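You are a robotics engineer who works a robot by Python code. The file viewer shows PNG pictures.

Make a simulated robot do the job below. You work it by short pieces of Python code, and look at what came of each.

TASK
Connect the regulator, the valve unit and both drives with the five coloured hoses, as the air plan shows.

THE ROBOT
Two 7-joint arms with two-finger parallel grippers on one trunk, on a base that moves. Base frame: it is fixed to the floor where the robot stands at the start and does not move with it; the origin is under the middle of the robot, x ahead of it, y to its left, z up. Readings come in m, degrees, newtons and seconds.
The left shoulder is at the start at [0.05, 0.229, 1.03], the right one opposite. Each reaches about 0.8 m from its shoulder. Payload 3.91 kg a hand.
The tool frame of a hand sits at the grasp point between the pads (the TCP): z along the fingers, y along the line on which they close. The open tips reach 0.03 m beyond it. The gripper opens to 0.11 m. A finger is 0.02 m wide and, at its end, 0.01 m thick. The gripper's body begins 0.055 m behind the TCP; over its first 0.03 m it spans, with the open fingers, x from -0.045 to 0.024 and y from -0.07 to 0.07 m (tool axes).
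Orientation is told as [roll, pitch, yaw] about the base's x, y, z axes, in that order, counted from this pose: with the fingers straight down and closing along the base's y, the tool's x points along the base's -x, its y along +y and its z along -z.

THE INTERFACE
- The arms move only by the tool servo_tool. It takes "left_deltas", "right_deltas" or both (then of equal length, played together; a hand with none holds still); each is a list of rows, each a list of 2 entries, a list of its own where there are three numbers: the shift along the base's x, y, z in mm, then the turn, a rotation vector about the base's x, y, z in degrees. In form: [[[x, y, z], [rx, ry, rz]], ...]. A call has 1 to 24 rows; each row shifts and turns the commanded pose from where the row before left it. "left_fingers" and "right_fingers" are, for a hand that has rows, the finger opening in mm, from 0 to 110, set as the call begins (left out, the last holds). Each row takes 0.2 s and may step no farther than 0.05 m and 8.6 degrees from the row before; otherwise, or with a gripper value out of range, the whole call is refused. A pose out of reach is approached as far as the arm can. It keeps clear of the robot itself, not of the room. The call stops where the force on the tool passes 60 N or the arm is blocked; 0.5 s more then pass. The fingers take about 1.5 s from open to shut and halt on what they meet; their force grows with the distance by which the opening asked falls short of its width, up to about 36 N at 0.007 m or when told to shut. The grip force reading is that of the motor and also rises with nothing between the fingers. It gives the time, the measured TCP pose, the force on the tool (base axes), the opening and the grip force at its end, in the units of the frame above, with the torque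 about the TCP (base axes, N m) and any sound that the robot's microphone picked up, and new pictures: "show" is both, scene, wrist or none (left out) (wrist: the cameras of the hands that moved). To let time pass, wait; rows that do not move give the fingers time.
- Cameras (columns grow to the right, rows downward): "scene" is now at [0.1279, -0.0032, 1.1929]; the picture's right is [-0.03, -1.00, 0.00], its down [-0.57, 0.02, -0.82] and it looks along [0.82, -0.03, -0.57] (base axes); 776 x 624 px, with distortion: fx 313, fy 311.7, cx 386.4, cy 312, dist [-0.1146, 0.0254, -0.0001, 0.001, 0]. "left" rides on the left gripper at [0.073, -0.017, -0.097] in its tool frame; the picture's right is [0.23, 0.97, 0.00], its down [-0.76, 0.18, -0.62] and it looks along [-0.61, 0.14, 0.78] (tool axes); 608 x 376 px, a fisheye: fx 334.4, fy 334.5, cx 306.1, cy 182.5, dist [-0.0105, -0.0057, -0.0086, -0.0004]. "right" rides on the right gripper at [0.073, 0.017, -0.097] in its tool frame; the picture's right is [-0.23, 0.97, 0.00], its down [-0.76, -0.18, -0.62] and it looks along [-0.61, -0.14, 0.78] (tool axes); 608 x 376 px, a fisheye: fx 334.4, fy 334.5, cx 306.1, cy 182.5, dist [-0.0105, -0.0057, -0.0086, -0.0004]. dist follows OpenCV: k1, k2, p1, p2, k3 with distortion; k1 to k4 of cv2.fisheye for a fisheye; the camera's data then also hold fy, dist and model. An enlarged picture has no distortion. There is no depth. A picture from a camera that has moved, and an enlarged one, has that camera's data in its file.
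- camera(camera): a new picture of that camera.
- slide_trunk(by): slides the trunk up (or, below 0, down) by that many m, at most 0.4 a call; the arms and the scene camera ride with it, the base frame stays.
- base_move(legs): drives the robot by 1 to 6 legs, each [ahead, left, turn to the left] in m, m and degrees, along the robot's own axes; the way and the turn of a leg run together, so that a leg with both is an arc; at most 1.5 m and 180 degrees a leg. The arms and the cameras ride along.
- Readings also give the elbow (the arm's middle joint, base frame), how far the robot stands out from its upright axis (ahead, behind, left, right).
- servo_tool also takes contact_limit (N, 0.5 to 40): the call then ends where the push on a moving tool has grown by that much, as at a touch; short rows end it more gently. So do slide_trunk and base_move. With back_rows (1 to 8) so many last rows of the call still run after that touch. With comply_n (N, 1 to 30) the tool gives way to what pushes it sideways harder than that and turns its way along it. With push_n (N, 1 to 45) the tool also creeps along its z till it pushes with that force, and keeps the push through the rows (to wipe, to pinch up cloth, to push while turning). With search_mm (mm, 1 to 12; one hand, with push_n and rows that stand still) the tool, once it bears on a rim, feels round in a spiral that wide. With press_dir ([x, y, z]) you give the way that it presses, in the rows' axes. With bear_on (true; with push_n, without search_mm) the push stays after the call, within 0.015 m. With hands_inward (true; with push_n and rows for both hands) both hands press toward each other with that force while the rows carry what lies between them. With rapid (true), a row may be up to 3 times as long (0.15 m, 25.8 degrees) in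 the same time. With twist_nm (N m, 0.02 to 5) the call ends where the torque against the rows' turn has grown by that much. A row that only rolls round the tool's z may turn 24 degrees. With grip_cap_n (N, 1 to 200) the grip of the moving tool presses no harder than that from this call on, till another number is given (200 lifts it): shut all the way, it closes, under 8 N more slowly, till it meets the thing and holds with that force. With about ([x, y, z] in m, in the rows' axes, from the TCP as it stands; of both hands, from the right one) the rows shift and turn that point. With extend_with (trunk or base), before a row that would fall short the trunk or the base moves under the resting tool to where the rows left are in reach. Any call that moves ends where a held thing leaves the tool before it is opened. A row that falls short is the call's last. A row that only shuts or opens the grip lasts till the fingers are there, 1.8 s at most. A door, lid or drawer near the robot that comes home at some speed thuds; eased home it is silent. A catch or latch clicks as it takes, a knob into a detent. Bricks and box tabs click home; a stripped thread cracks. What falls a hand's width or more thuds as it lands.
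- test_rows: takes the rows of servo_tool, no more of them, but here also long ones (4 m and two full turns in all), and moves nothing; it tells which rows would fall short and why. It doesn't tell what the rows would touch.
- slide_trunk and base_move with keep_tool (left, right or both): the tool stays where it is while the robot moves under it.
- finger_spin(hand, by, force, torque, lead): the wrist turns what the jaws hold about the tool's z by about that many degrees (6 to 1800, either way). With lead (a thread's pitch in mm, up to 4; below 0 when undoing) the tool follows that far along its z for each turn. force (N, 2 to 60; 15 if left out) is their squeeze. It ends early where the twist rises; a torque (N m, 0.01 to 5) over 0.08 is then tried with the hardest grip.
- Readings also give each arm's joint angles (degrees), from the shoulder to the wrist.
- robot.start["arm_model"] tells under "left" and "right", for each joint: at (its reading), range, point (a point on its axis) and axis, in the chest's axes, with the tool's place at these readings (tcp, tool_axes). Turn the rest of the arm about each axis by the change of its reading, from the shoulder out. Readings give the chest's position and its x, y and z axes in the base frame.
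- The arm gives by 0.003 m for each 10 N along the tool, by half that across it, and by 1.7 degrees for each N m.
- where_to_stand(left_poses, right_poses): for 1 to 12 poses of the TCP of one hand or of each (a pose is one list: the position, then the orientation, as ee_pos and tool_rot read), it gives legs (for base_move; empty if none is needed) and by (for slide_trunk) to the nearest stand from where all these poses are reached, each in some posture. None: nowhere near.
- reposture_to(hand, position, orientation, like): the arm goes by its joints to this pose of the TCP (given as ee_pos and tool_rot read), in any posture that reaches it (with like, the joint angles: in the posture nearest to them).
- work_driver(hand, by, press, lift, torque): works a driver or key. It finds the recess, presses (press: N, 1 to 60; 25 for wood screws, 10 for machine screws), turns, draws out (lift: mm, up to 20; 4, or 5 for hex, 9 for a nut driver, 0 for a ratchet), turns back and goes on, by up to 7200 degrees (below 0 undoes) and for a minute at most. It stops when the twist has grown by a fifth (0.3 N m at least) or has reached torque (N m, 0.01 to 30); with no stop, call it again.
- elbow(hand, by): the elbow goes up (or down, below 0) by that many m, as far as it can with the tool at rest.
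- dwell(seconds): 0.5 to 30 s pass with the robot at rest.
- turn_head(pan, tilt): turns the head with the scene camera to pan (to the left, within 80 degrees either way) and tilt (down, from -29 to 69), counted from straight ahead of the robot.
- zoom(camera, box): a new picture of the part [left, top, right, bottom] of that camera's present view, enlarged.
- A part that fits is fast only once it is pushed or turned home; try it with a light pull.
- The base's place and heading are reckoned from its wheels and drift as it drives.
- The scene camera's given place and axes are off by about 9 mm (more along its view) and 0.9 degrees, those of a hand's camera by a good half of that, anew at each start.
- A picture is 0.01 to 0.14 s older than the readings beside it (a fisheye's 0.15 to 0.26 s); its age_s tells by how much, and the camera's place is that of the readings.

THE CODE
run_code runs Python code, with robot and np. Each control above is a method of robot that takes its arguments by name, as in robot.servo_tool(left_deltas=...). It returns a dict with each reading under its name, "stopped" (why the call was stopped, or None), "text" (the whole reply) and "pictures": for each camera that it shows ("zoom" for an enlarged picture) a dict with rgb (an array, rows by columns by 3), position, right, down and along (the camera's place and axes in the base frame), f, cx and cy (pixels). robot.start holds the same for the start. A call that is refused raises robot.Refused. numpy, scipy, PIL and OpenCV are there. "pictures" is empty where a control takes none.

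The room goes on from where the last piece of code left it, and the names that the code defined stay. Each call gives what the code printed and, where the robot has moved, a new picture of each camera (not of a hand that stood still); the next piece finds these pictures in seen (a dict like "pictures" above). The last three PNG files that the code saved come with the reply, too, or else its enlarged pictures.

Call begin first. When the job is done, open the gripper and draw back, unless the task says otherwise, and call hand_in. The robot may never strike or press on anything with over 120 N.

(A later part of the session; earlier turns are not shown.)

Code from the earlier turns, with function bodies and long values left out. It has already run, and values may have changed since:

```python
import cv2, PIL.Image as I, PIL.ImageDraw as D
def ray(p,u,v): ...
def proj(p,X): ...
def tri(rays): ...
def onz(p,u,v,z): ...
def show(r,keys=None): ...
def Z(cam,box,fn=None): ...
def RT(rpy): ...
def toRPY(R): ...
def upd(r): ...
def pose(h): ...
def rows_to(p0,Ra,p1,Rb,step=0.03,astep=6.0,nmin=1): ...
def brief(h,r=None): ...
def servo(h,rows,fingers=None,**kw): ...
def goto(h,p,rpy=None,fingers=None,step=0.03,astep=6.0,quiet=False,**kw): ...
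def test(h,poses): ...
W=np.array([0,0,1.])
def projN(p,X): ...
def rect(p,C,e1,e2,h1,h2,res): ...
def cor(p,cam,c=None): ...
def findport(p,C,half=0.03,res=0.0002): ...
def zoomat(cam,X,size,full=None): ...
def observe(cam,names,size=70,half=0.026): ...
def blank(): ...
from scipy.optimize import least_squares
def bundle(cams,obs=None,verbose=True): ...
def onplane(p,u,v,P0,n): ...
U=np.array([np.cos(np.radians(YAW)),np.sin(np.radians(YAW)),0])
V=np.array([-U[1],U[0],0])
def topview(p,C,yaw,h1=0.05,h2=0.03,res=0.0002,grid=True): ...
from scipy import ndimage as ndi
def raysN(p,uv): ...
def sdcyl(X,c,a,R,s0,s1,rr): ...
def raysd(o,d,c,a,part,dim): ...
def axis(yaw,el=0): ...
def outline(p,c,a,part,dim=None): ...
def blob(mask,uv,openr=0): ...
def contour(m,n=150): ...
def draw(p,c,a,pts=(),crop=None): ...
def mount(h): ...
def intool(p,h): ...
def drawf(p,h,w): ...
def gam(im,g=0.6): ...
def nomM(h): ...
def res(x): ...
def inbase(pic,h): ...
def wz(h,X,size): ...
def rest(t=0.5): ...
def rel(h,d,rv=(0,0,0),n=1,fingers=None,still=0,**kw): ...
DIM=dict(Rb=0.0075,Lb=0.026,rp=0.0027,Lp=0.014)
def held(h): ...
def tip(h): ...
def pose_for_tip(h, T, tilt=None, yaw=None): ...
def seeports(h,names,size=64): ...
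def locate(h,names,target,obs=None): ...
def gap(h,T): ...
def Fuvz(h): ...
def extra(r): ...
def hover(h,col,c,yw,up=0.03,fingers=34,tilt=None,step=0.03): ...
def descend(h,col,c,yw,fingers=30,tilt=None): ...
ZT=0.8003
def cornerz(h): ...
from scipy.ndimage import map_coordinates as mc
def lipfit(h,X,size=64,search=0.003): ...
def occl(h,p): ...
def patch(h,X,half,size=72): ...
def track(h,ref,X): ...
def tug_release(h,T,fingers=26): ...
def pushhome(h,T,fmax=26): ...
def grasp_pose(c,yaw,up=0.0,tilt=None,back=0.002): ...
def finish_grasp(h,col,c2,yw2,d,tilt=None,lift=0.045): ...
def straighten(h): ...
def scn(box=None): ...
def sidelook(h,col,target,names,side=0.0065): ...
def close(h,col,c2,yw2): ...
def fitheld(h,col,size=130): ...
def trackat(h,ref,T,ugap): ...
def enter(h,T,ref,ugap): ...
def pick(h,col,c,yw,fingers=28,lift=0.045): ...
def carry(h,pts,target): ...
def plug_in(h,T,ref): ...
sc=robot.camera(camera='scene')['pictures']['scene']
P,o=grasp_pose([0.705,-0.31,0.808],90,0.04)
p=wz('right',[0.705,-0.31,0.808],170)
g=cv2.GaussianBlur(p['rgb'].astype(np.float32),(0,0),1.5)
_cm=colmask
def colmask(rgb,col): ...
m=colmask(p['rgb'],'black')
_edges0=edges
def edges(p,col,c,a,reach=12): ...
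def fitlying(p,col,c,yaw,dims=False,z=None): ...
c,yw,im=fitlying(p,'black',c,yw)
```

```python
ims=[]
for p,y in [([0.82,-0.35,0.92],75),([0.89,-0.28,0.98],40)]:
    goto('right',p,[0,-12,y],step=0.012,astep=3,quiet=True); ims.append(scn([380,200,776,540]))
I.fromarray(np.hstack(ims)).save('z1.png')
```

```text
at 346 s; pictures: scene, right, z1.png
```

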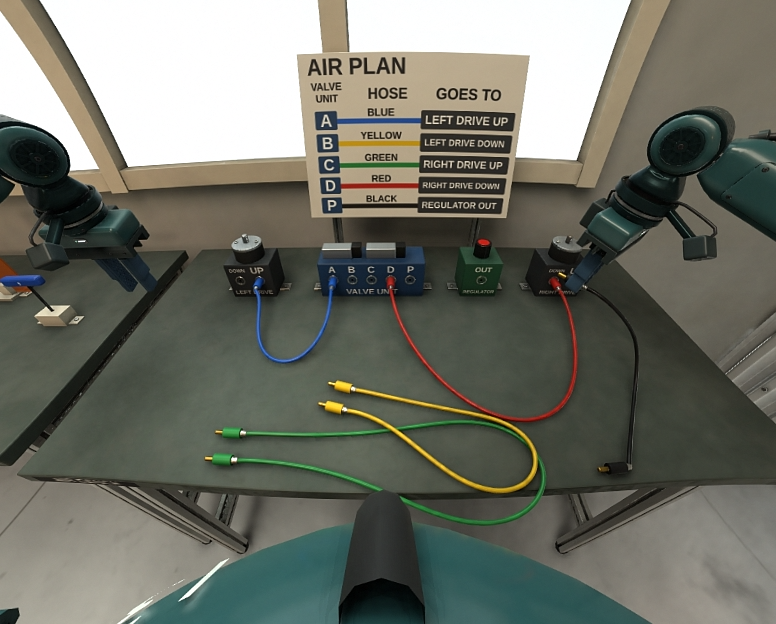

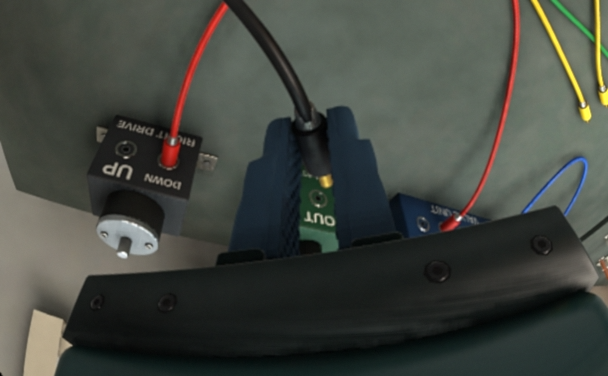

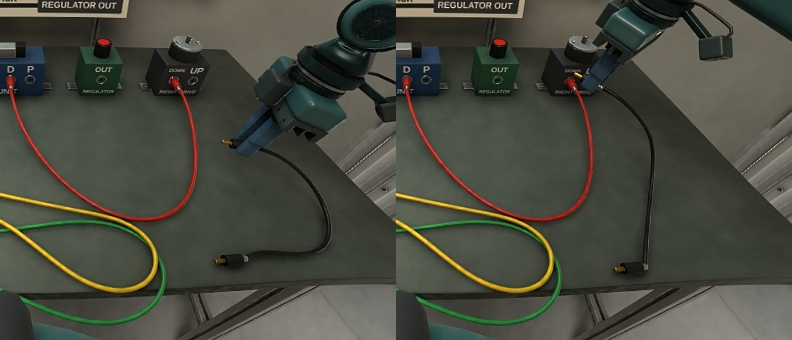

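```python
upd(robot.slide_trunk(by=0.0)) if False else None
goto('right',[0.82,-0.29,1.02],[0,-12,35],step=0.012,astep=3,quiet=True)
r=upd(robot.slide_trunk(by=0.12)); rest(); brief('right'); ims=[scn([380,100,776,600])]
test('right',[([0.84,-0.28,1.21],[0,-12,25]),([0.96,-0.09,1.21],[0,-12,20])])
goto('right',[0.84,-0.28,1.21],[0,-12,25],step=0.008,astep=3); rest(1.5)
I.fromarray(np.hstack(ims)).save('z1.png')
```

```text
right pos [0.8174, -0.2922, 1.0198] rot [-0.1, -12.0, 35.0] F [-0.6, 0.7, 0.3] w 0.0136 g 36.3 stop None
   err mm 3.4 deg 0.1 q [86.5, 68.1, -60.5, 114.3, 96.6, -102.8, 15.9] elbow [0.603, -0.5176, 1.0785]
right pos [0.8184, -0.2912, 1.1396] rot [0.0, -12.0, 35.0] F [0.4, -0.1, -1.4] w 0.0136 g 36.4 stop None
4 every row is in reach
right pos [0.8396, -0.2799, 1.2085] rot [-0.4, -12.0, 25.1] F [-0.1, 0.3, -0.2] w 0.0136 g 36.7 stop None
   err mm 1.6 deg 0.4 q [104.4, 59.8, -69.7, 103.5, 100.2, -109.0, 25.6] elbow [0.6369, -0.4924, 1.2422]
at 355 s; pictures: scene, right, left, z1.png
```

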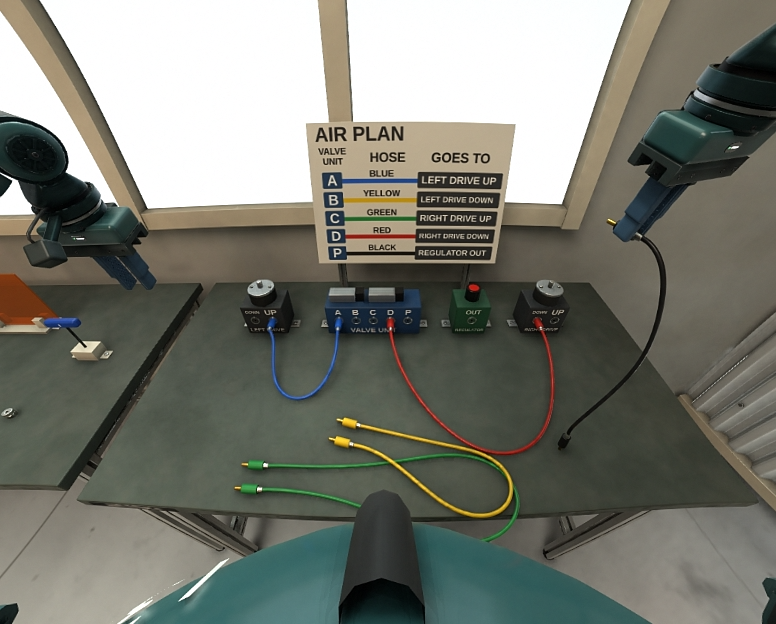

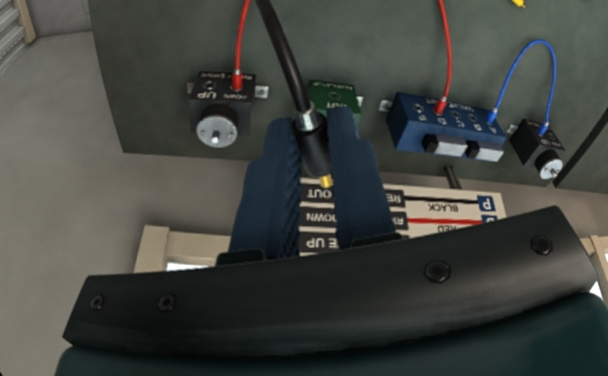

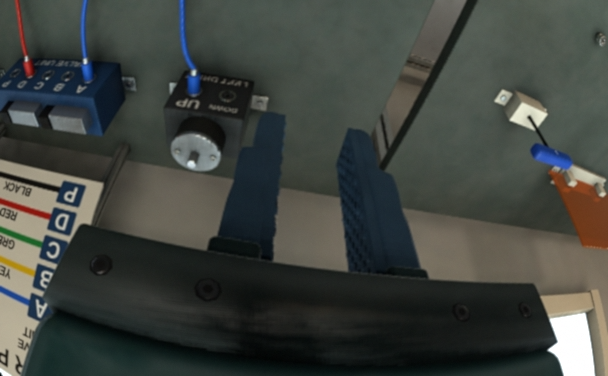

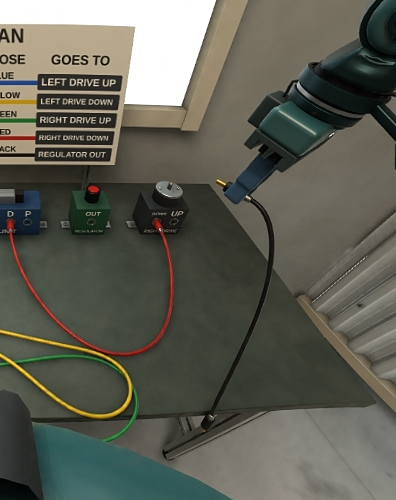

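```python
goto('right',[0.85,-0.27,1.235],[0,-12,25],step=0.008,astep=3,quiet=True); rest(1)
za=Z('scene',[510,400,610,480])
goto('right',[0.97,-0.08,1.235],[0,-12,25],step=0.01,astep=3); rest(2)
zb=Z('scene',[340,300,520,445])
I.fromarray(np.hstack([za['rgb'],zb['rgb']])).save('z1.png')
```

```text
right pos [0.9708, -0.0786, 1.2337] rot [0.1, -12.1, 24.8] F [-0.2, -0.1, -1.0] w 0.0135 g 35.5 stop None
   err mm 2.1 deg 0.2 q [110.0, 16.0, -80.9, 57.9, 94.4, -101.3, 22.9] elbow [0.7404, -0.2905, 1.3021]
at 366 s; pictures: scene, right, z1.png
```

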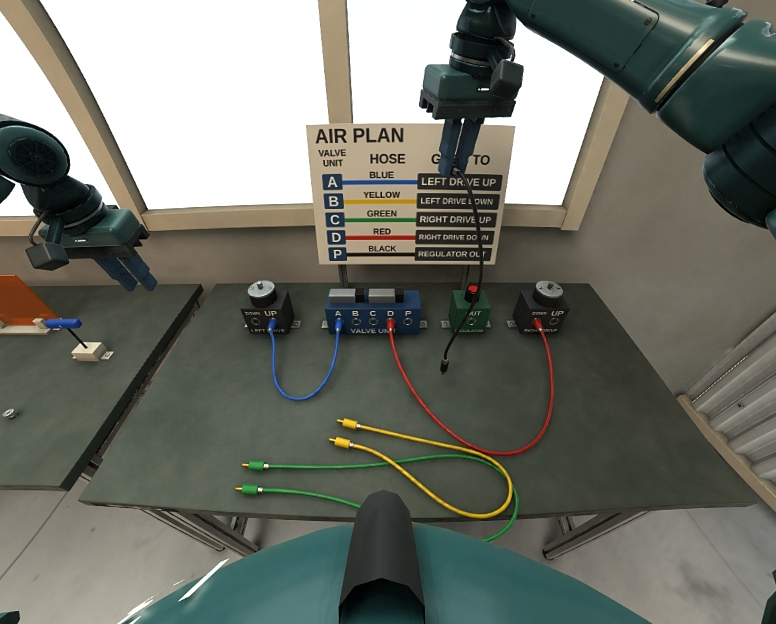

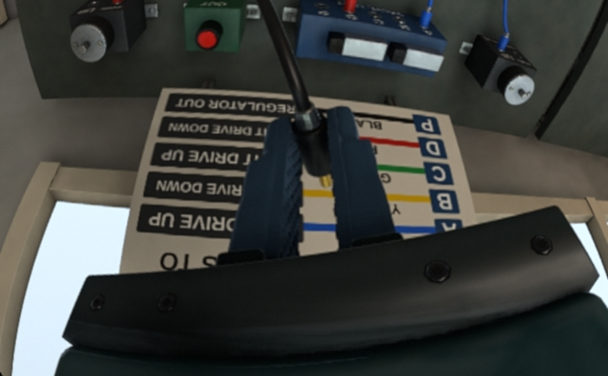

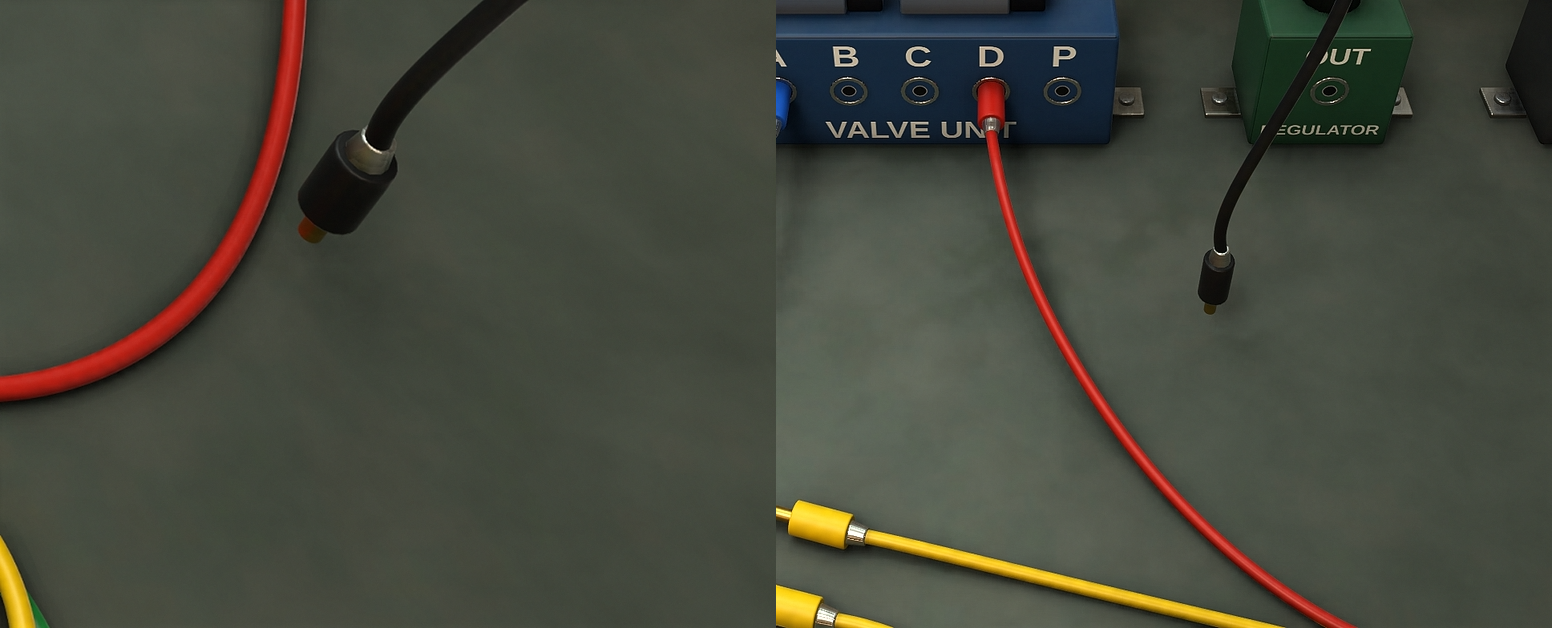

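```python
ims=[]
goto('right',[0.965,-0.085,1.21],[0,-12,25],step=0.006,quiet=True)
goto('right',[0.89,-0.13,1.16],[0,-12,15],step=0.008,quiet=True); ims.append(scn([330,250,630,520]))
goto('right',[0.87,-0.16,1.10],[0,-12,5],step=0.008,quiet=True); ims.append(scn([330,250,630,520]))
r=upd(robot.slide_trunk(by=-0.12)); rest(); brief('right')
I.fromarray(np.hstack(ims)).resize((1200,540)).save('z1.png')
```

```text
right pos [0.8715, -0.1606, 0.9798] rot [0.0, -12.0, 4.6] F [0.6, -0.8, 0.0] w 0.0135 g 36.3 stop None
at 376 s; pictures: scene, right, left, z1.png
```

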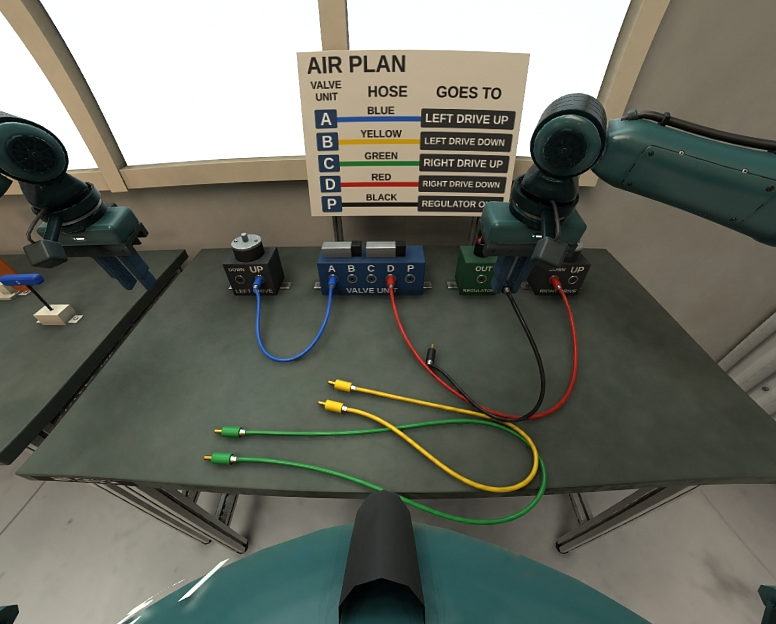

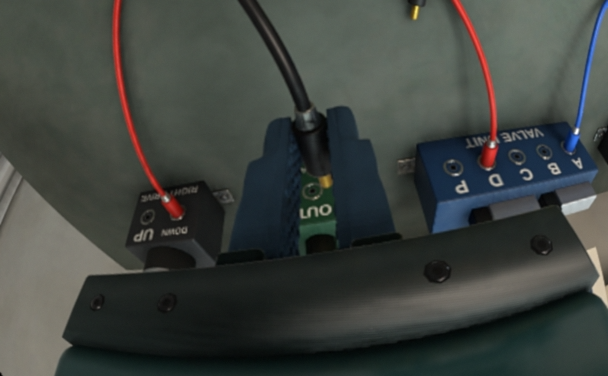

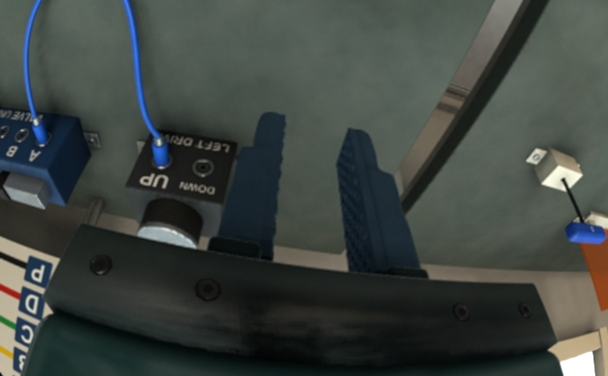

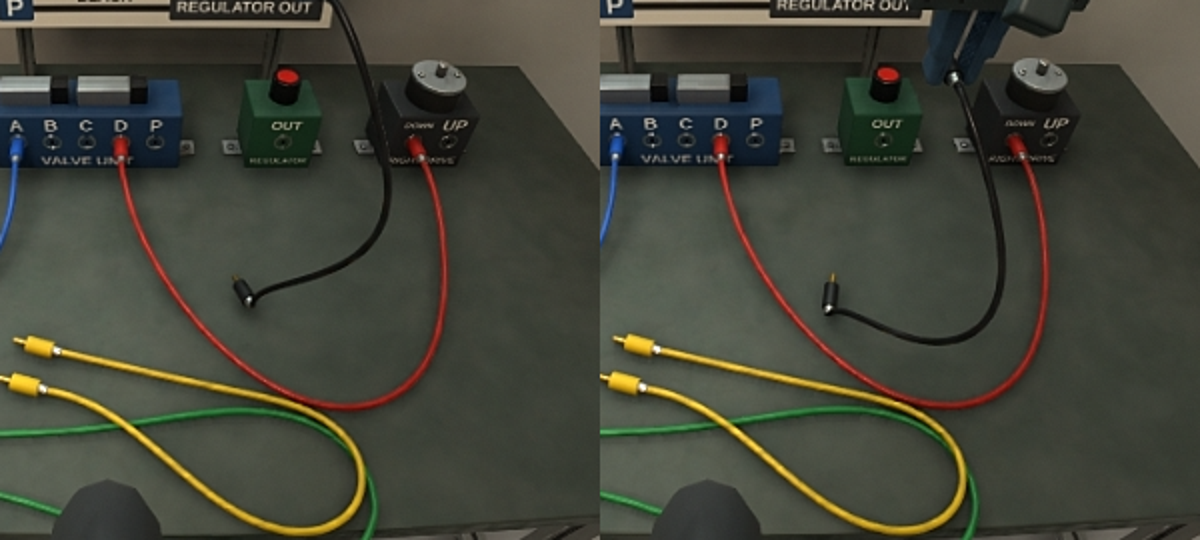

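```python
carry('right',[([0.955,-0.18,0.95],3)],'R')
T,REF,imh=sidelook('right','black','R',['B','C','P','R','RU'])
I.fromarray(np.hstack([imh,cv2.resize(gam(REF[2],0.7),(608,608))])).save('z1.png')
```

```text
held mm [-3.06  0.04 24.97] tilt 12.0 tip moved since grasp [-0.07  0.16  0.01]
ports {'P': (np.float64(0.08), np.float64(3.9)), 'R': (np.float64(0.0), np.float64(3.88)), 'RU': (np.float64(0.1), np.float64(3.89))} off [ 0.3  1.7 -0. ] rot [ 0.13  0.01 -0.1 ]
tip->hole u,v,z mm [16.94 -5.85  2.34]
at 382 s; pictures: scene, right, z1.png
```

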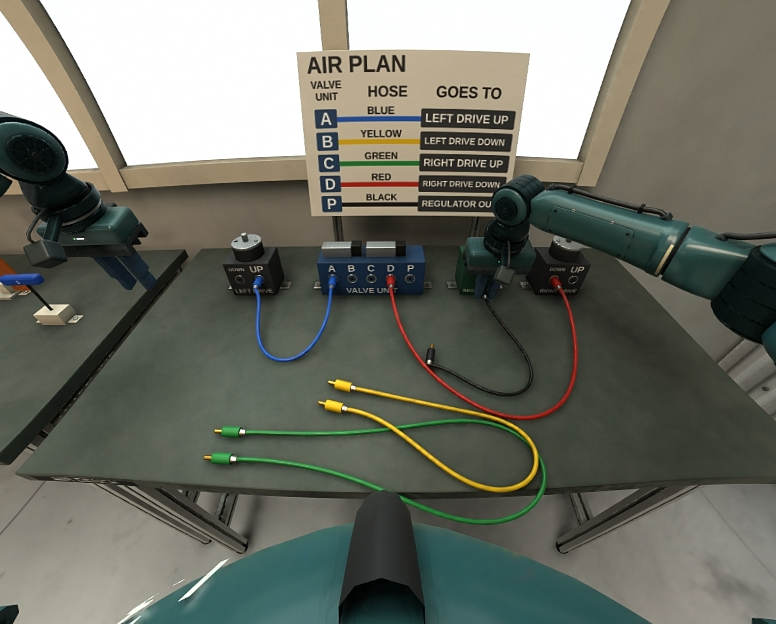

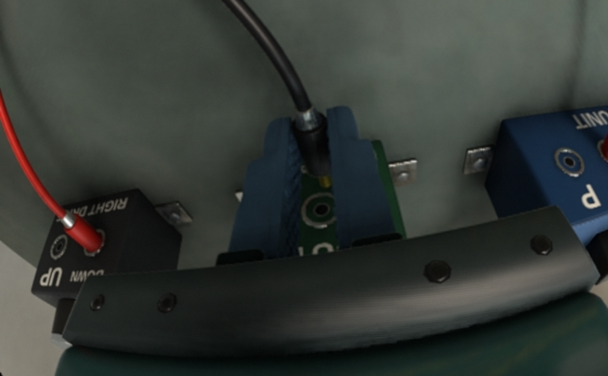

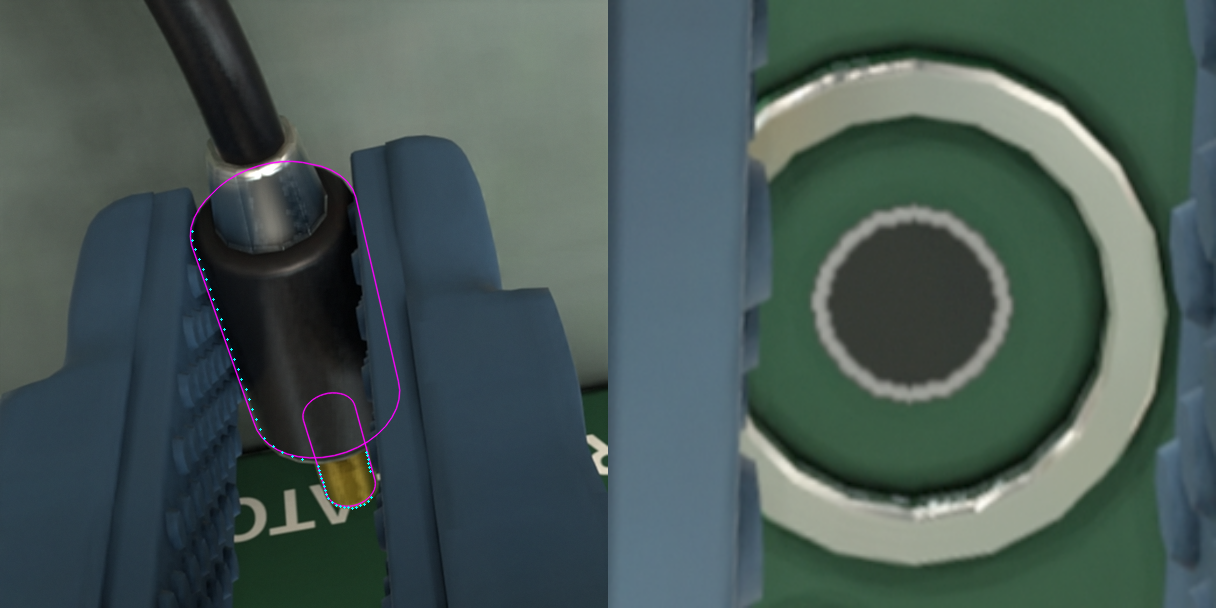

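```python
T,done=plug_in('right',T,REF); print(done)
if done:
    goto('right',[0.93,-0.12,0.93],[0,-12,0],fingers=50,quiet=True)
    P,o=grasp_pose([0.862,-0.062,0.808],-5,0.06); goto('right',P,o,quiet=True); rest()
    p=wz('right',[0.862,-0.062,0.808],200); I.fromarray(p['rgb']).save('z2.png')
```

```text
track score 1.00 shift v,z mm -0.0 -0.0
tip->hole u,v,z mm [16.94 -5.85  2.34]
track score 0.94 shift v,z mm 0.2 -0.0
tip->hole u,v,z mm [8.   0.09 0.44]
track score 0.94 shift v,z mm -0.5 0.5
tip->hole u,v,z mm [ 4.   -0.77 -0.52]
STOPPED stopped in row 7 (right hand): the force on the tool changed by as much as was asked; the commanded pose now lies on the row's line, as far along as the tool got
tip->hole u,v,z mm [ 0.41 -1.43  1.03]
F [-1.1  0.1 -0.6]
depth -0.4
False
at 388 s; pictures: scene, right, z1.png
```

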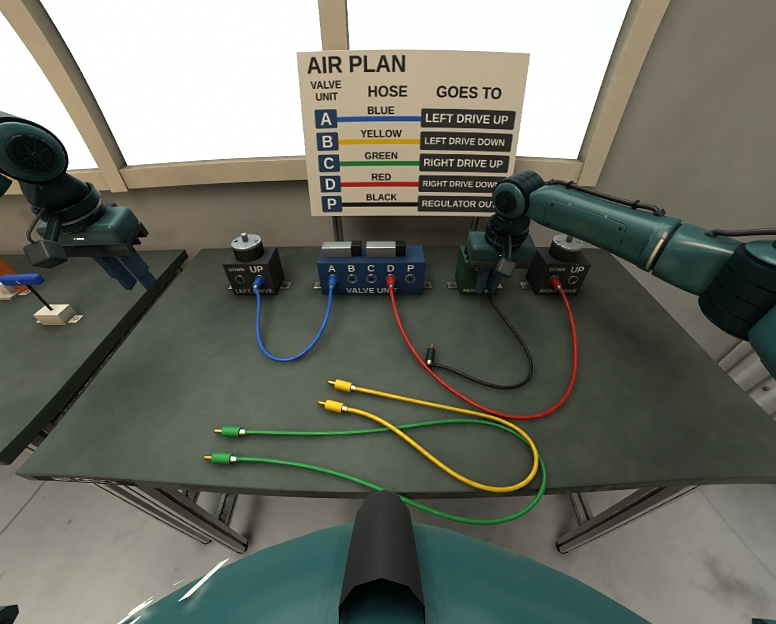

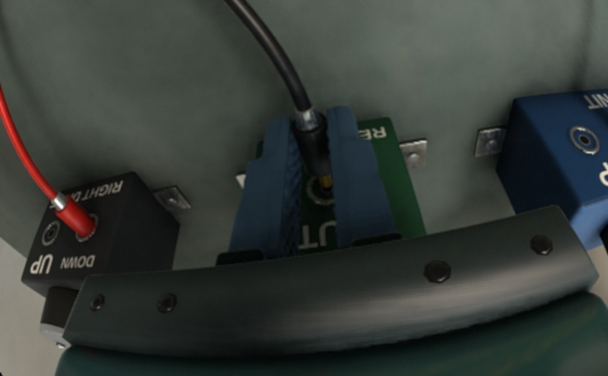

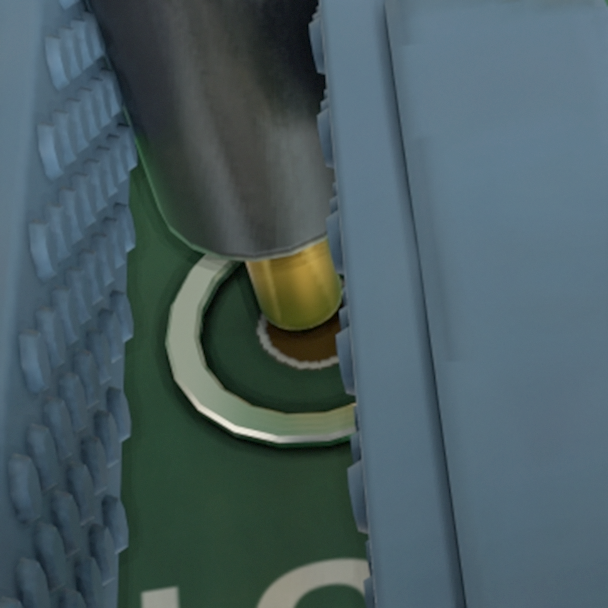

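```python
def retry(h,T,ref):
    T,s,im=trackat(h,ref,T,0.0002); g=gap(h,T)
    rel(h,-U*0.002,still=1); rel(h,V*g[1]+W*g[2],still=2); rest()
    T,s,im=trackat(h,ref,T,0.0018); g=gap(h,T)
    if np.hypot(g[1],g[2])>0.0006: rel(h,V*g[1]+W*g[2],still=2)
    rel(h,U*0.011,n=11,contact_limit=7); rest(); g=gap(h,T); print('F',Fuvz(h).round(1))
    return T,-g[0],gam(wz(h,tip(h),60)['rgb'],0.7)
def finish(h,T,dep,im):
    print('depth %.1f'%(dep*1000)); done=False; ims=[im]
    if dep>0.0035:
        sn=pushhome(h,T); print('snap',sn)
        ims.append(gam(wz(h,held(h)[0],130)['rgb'],0.8))
        if sn: done=tug_release(h,T)
    I.fromarray(np.hstack(ims)).save('z1.png'); return T,done
T,dep,im=retry('right',T,REF)
T,done=finish('right',T,dep,im); print(done)
if done:
    goto('right',[0.93,-0.12,0.93],[0,-12,0],fingers=50,quiet=True)
    P,o=grasp_pose([0.862,-0.062,0.808],-5,0.06); goto('right',P,o,quiet=True); rest()
    p=wz('right',[0.862,-0.062,0.808],200); I.fromarray(p['rgb']).save('z2.png')
```

```text
track score 0.92 shift v,z mm 2.3 0.5
tip->hole u,v,z mm [0.2  0.87 1.53]
track score 0.95 shift v,z mm -0.9 -0.6
tip->hole u,v,z mm [ 1.8   0.06 -0.42]
tip->hole u,v,z mm [-7.48  0.37 -1.04]
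F [-4.5 -0.7  0.5]
depth 7.5
0 depth 8.4 [-6.7 -0.8  0.7] []
1 depth 8.7 [-7.7 -1.   2.5] []
2 depth 9.5 [-9.8 -1.   1.1] []
3 depth 10.5 [-12.5  -1.1   1.2] []
4 depth 10.1 [-14.4  -2.    1.4] []
5 depth 12.9 [-10.9  -1.5   0.5] ['heard: snap']
6 depth 14.0 [-11.2  -1.2   0.9] []
7 depth 14.0 [-16.   -1.5   1.6] []
8 depth 14.0 [-19.4  -1.6   1.4] []
snap True
pull depth 14.1 [ 2.1 -1.1 -2.1] []
pull depth 14.1 [ 2.6 -0.2 -2.4] []
pull depth 14.9 [ 7.9  0.  -3. ] []
right pos [1.0161, -0.1772, 0.9151] rot [0.2, -11.7, 3.6] F [0.7, 0.3, 0.4] w 0.0257 g 0.0 stop None
True
at 412 s; pictures: scene, right, z1.png, z2.png
```

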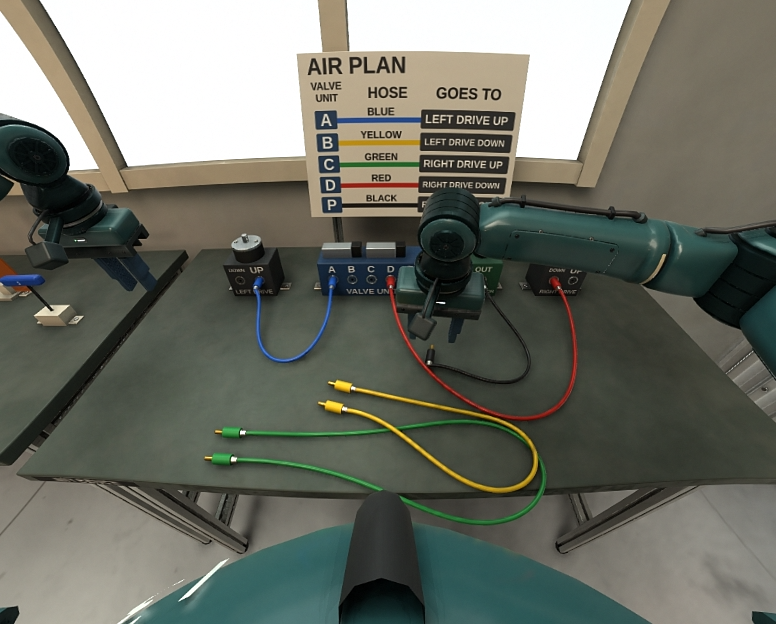

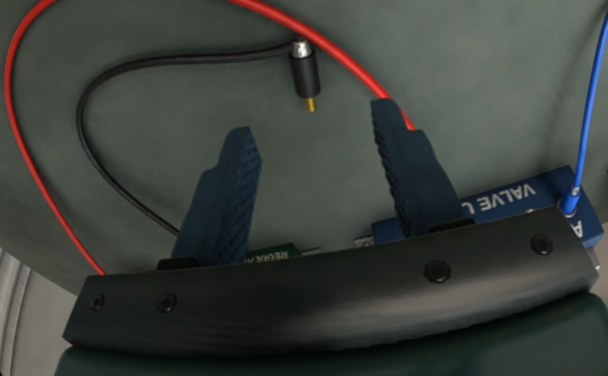

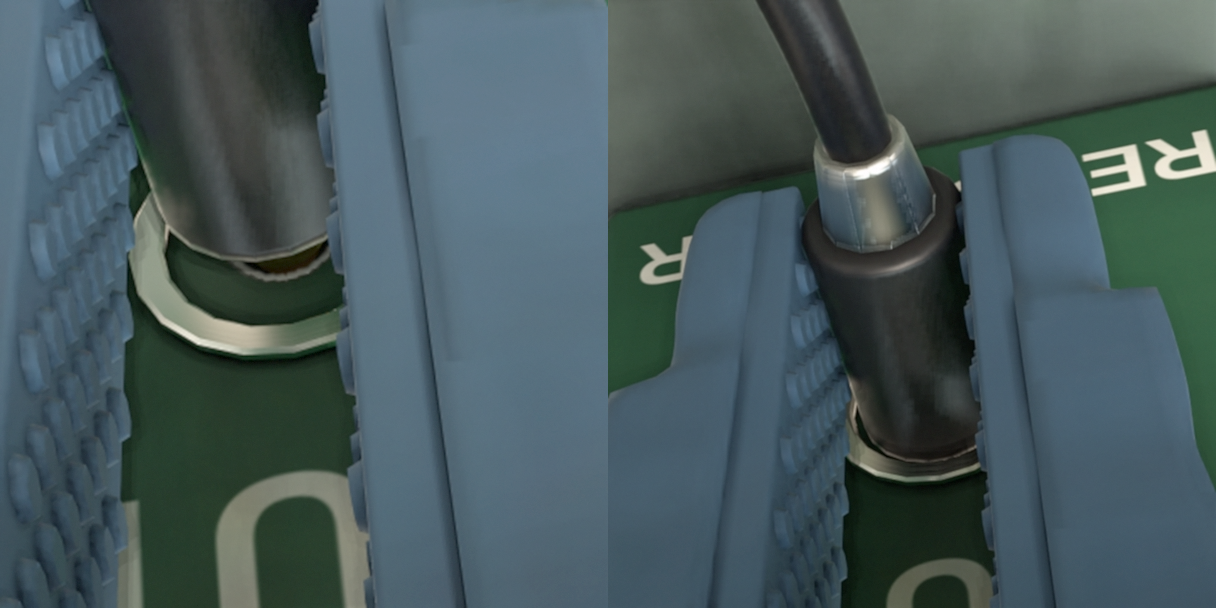

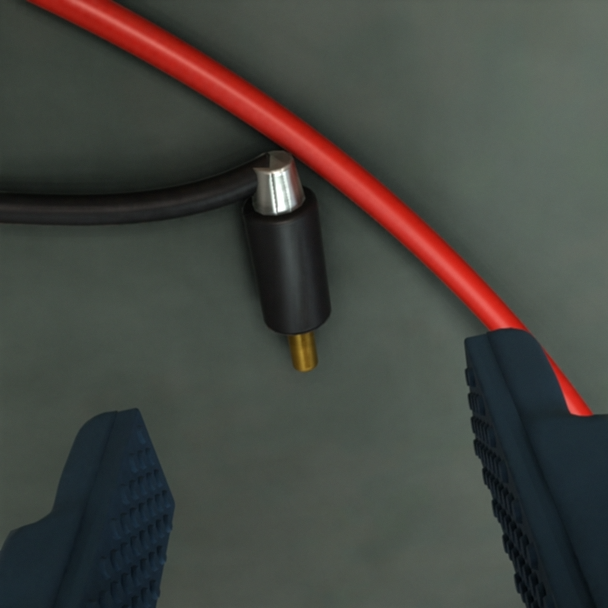

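```python
c=onz(p,286,265,0.808); t=onz(p,304,362,0.808); yw=np.degrees(np.arctan2(*(t-c)[1::-1])); print(c,yw)
c,yw,im0=fitlying(p,'black',c,yw)
a=axis(yw); b=np.cross(W,a)
for uv in [(300,140),(365,195),(440,260),(500,320)]:
    X=onz(p,*uv,0.804); print('red along,side mm',np.round([(X-c)@a*1000,(X-c)@b*1000],1))
c,yw,im1=hover('right','black',c,yw,up=0.025,fingers=34)
P,o=grasp_pose(c,yw,0.005); P=P+axis(yw)*0.016
goto('right',P+[0,0,0.012],o,fingers=23,step=0.008,quiet=True); rest()
p=wz('right',c,150); c,yw,im2=fitlying(p,'black',c,yw)
P,o=grasp_pose(c,yw,0.005); P=P+axis(yw)*0.016
goto('right',P,o,step=0.004,quiet=True,contact_limit=4); rel('right',[0,0,-0.009],n=9,contact_limit=2.5); rest(); brief('right'); print(cornerz('right'))
p=wz('right',c,170); c,yw,im3=fitlying(p,'black',c,yw)
I.fromarray(np.hstack([im2,im3])).save('z1.png')
```

```text
[ 0.8646 -0.0662  0.808 ] -8.430738709180195
plug [ 0.8636 -0.0657  0.8078] yaw -8.7 med 0.09
red along,side mm [-21.7   6.2]
red along,side mm [-8.8 17.3]
red along,side mm [ 8.3 31.6]
red along,side mm [25.9 44.6]
plug [ 0.8628 -0.0654  0.8078] yaw -9.2 med 0.09
plug [ 0.8652 -0.0662  0.8078] yaw -9.4 med 0.15
STOPPED stopped in row 8 (right hand): the force on the tool changed by as much as was asked; the commanded pose now lies on the row's line, as far along as the tool got
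right pos [0.8746, -0.0675, 0.8313] rot [-0.1, -11.9, -9.3] F [0.1, 0.4, 0.2] w 0.0225 g 0.0 stop None
0.7998827333036014
plug [ 0.8646 -0.0657  0.8078] yaw -9.2 med 0.14
at 418 s; pictures: scene, right, z1.png
```

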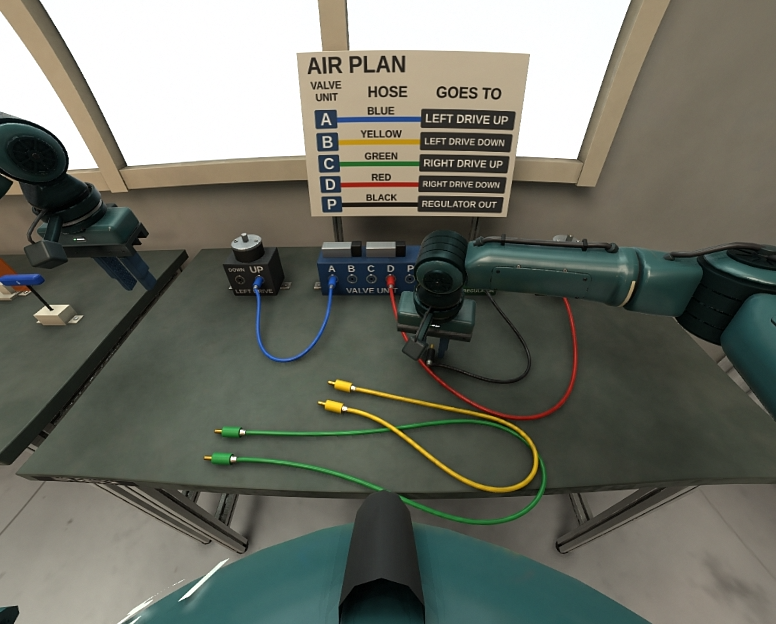

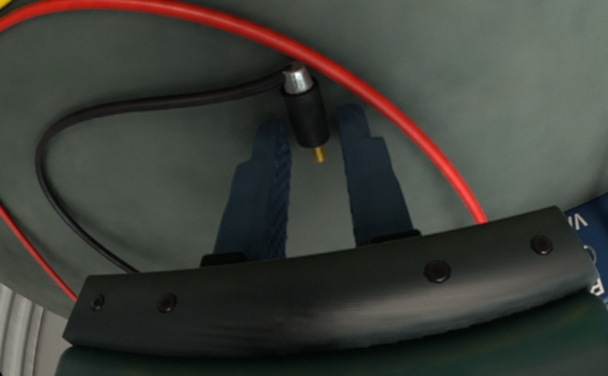

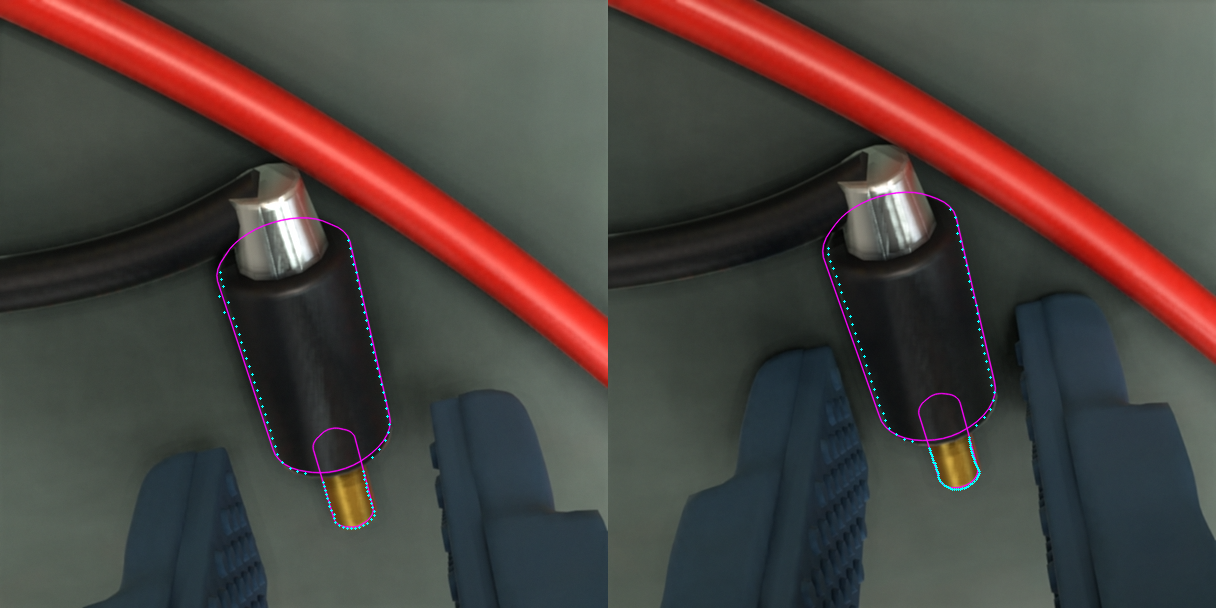

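```python
P,o=grasp_pose(c,yw,0,back=0.0012); d=P-pose('right')[0]; print(d)
rel('right',[0,0,0.0006]); rel('right',[d[0],d[1],0],n=8,contact_limit=5); rel('right',[0,0,-0.003],n=3,contact_limit=2.5); rest(); brief('right')
p=wz('right',c,150); c2,yw2,im=fitlying(p,'black',c,yw,z=cornerz('right')+0.0077)
P,o=grasp_pose(c2,yw2,0,back=0.0012); d=P-pose('right')[0]; print(d*1000,cornerz('right'))
if np.linalg.norm(d[:2])<0.004:
    im=finish_grasp('right','black',c2,yw2,d)
I.fromarray(im).save('z1.png')
```

```text
[-0.0162  0.0028  0.0004]
STOPPED stopped in row 3 (right hand): the force on the tool changed by as much as was asked; the commanded pose now lies on the row's line, as far along as the tool got
right pos [0.858, -0.0633, 0.832] rot [-0.1, -12.0, -9.3] F [0.5, 0.4, 0.0] w 0.0225 g 0.0 stop None
plug [ 0.8647 -0.064   0.8083] yaw -9.0 med 0.14
[ 0.5488  0.2857 -0.2765] 0.8005764997639166
plug [ 0.8646 -0.064   0.8083] yaw -9.0 med 0.13
right pos [0.858, -0.0632, 0.832] rot [-0.1, -12.0, -9.3] F [-0.5, 0.5, -0.1] w 0.0133 g 35.7 stop None
HELD [-1.5166  0.4122 24.5752]
right pos [0.8496, -0.0633, 0.877] rot [-0.1, -12.0, -9.3] F [0.2, -0.2, -0.5] w 0.0133 g 35.5 stop None
held mm [-1.52 -0.1  24.61] tilt 12.0 tip moved since grasp [-0.01 -0.67  0.01]
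at 427 s; pictures: scene, right, z1.png
```

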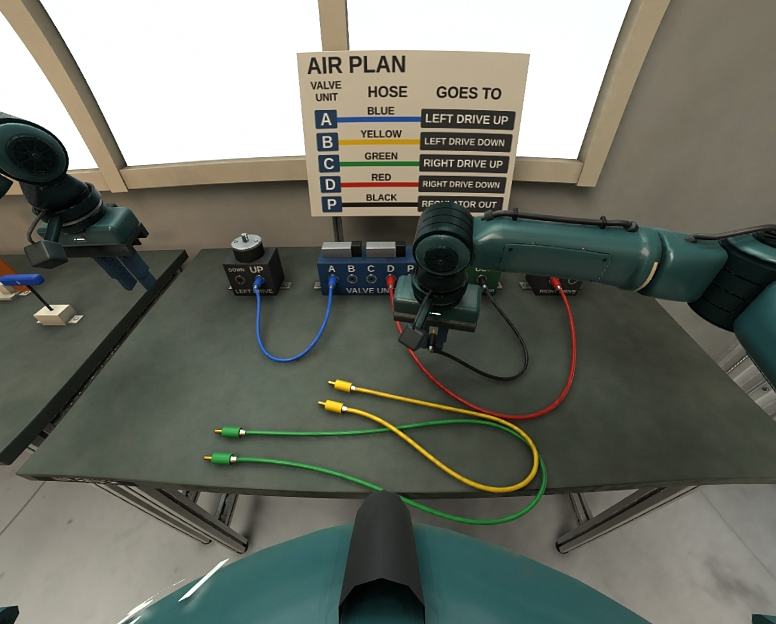

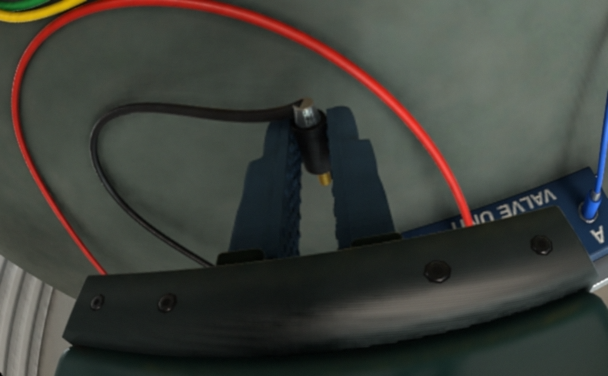

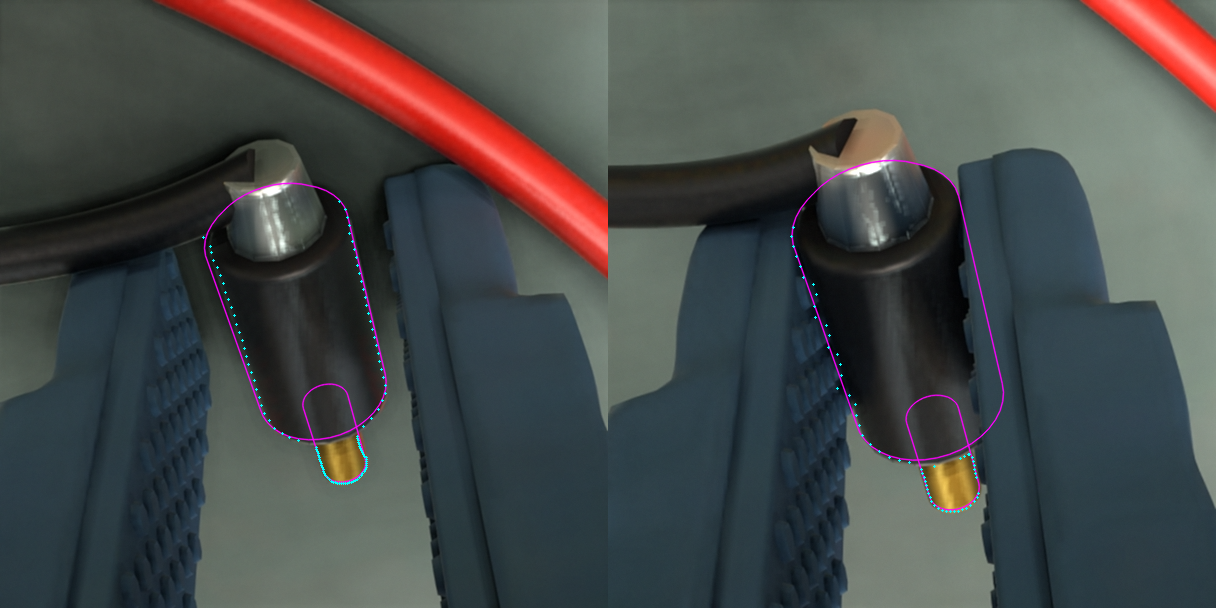

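```python
carry('right',[([0.93,-0.045,0.895],3)],'P')
T,REF,imh=sidelook('right','black','P',['B','C','P','RU'],side=0.005)
I.fromarray(np.hstack([imh,cv2.resize(gam(REF[2],0.7),(608,608))])).save('z1.png')
```

```text
held mm [-1.54 -0.16 24.69] tilt 12.0 tip moved since grasp [-0.02 -0.74  0.14]
ports {'B': (np.float64(0.04), np.float64(3.85)), 'C': (np.float64(0.04), np.float64(3.85)), 'P': (np.float64(0.0), np.float64(3.83))} off [0.5 1.9 1.1] rot [ 0.07  0.   -0.05]
tip->hole u,v,z mm [16.79 -3.19  1.07]
at 432 s; pictures: scene, right, z1.png
```

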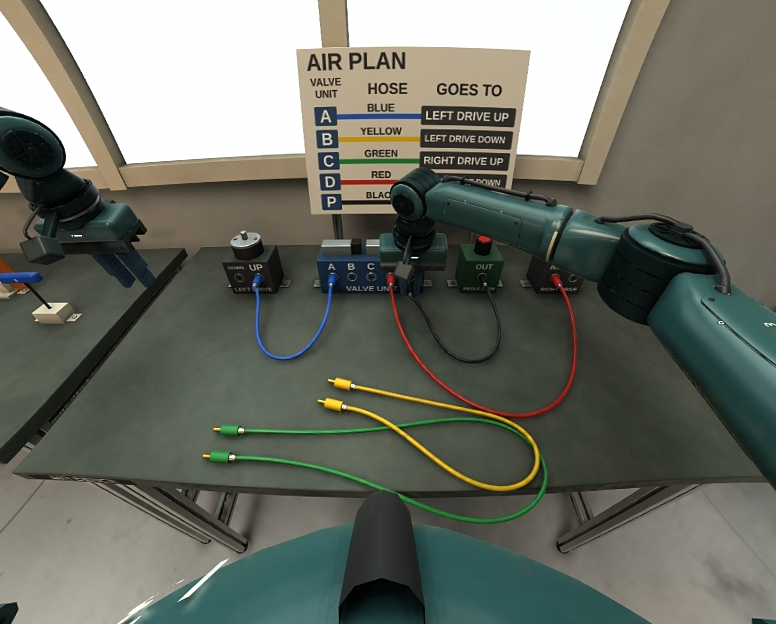

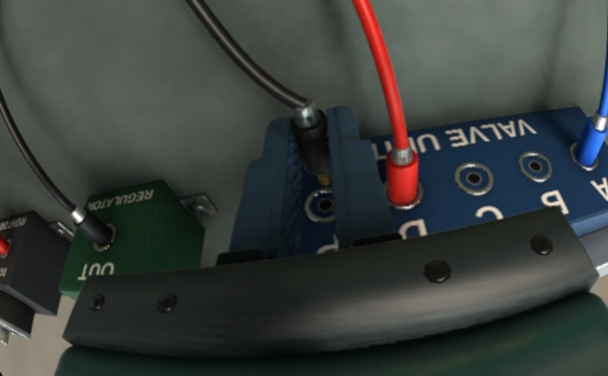

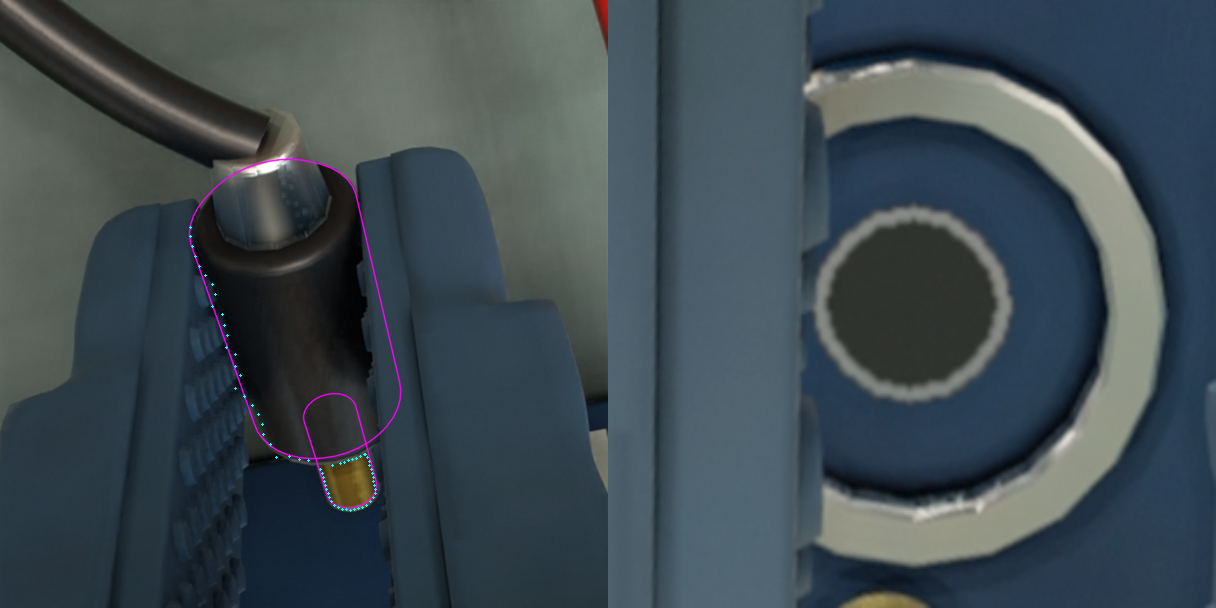

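```python
def plug_in(h,T,ref):
    T,dep,im=enter(h,T,ref,(T-tip(h))@U)
    if dep<0.0015:
        print('on the rim, retry'); I.fromarray(im).save('z0.png'); T,dep,im=retry(h,T,ref)
    return finish(h,T,dep,im)
T,done=plug_in('right',T,REF); print(done)
```

```text
track score 1.00 shift v,z mm -0.0 -0.0
tip->hole u,v,z mm [16.79 -3.19  1.07]
track score 0.94 shift v,z mm -0.4 -0.0
tip->hole u,v,z mm [ 8.   -0.8   0.41]
track score 0.95 shift v,z mm 0.8 0.4
tip->hole u,v,z mm [ 4.   -0.21 -0.39]
STOPPED stopped in row 13 (right hand): the force on the tool changed by as much as was asked; the commanded pose now lies on the row's line, as far along as the tool got
tip->hole u,v,z mm [-7.12  0.58  0.17]
F [-0.1  0.5  2.1]
depth 7.1
0 depth 7.0 [-4.1  1.8  1.8] []
1 depth 7.2 [-7.6 -0.5  2.2] []
2 depth 7.2 [-8.7 -1.2  1.6] []
3 depth 8.6 [-11.6  -1.    1.4] []
4 depth 8.0 [-14.   -1.8   2. ] []
5 depth 8.2 [-14.9  -0.8   0.9] []
6 depth 11.8 [-11.   -0.6   0.3] ['heard: snap']
7 depth 13.3 [-11.6  -1.    0.5] []
8 depth 13.3 [-15.5  -2.4   0.5] []
9 depth 13.4 [-21.3  -2.5   0.7] []
snap True
pull depth 13.4 [ 2.9  1.5 -2.4] []
pull depth 13.4 [ 5.3  1.4 -2.7] []
right pos [1.0082, -0.0296, 0.9153] rot [-0.2, -11.9, 3.0] F [0.5, -0.3, -0.3] w 0.0262 g 0.1 stop None
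True
at 455 s; pictures: scene, right, z1.png
```

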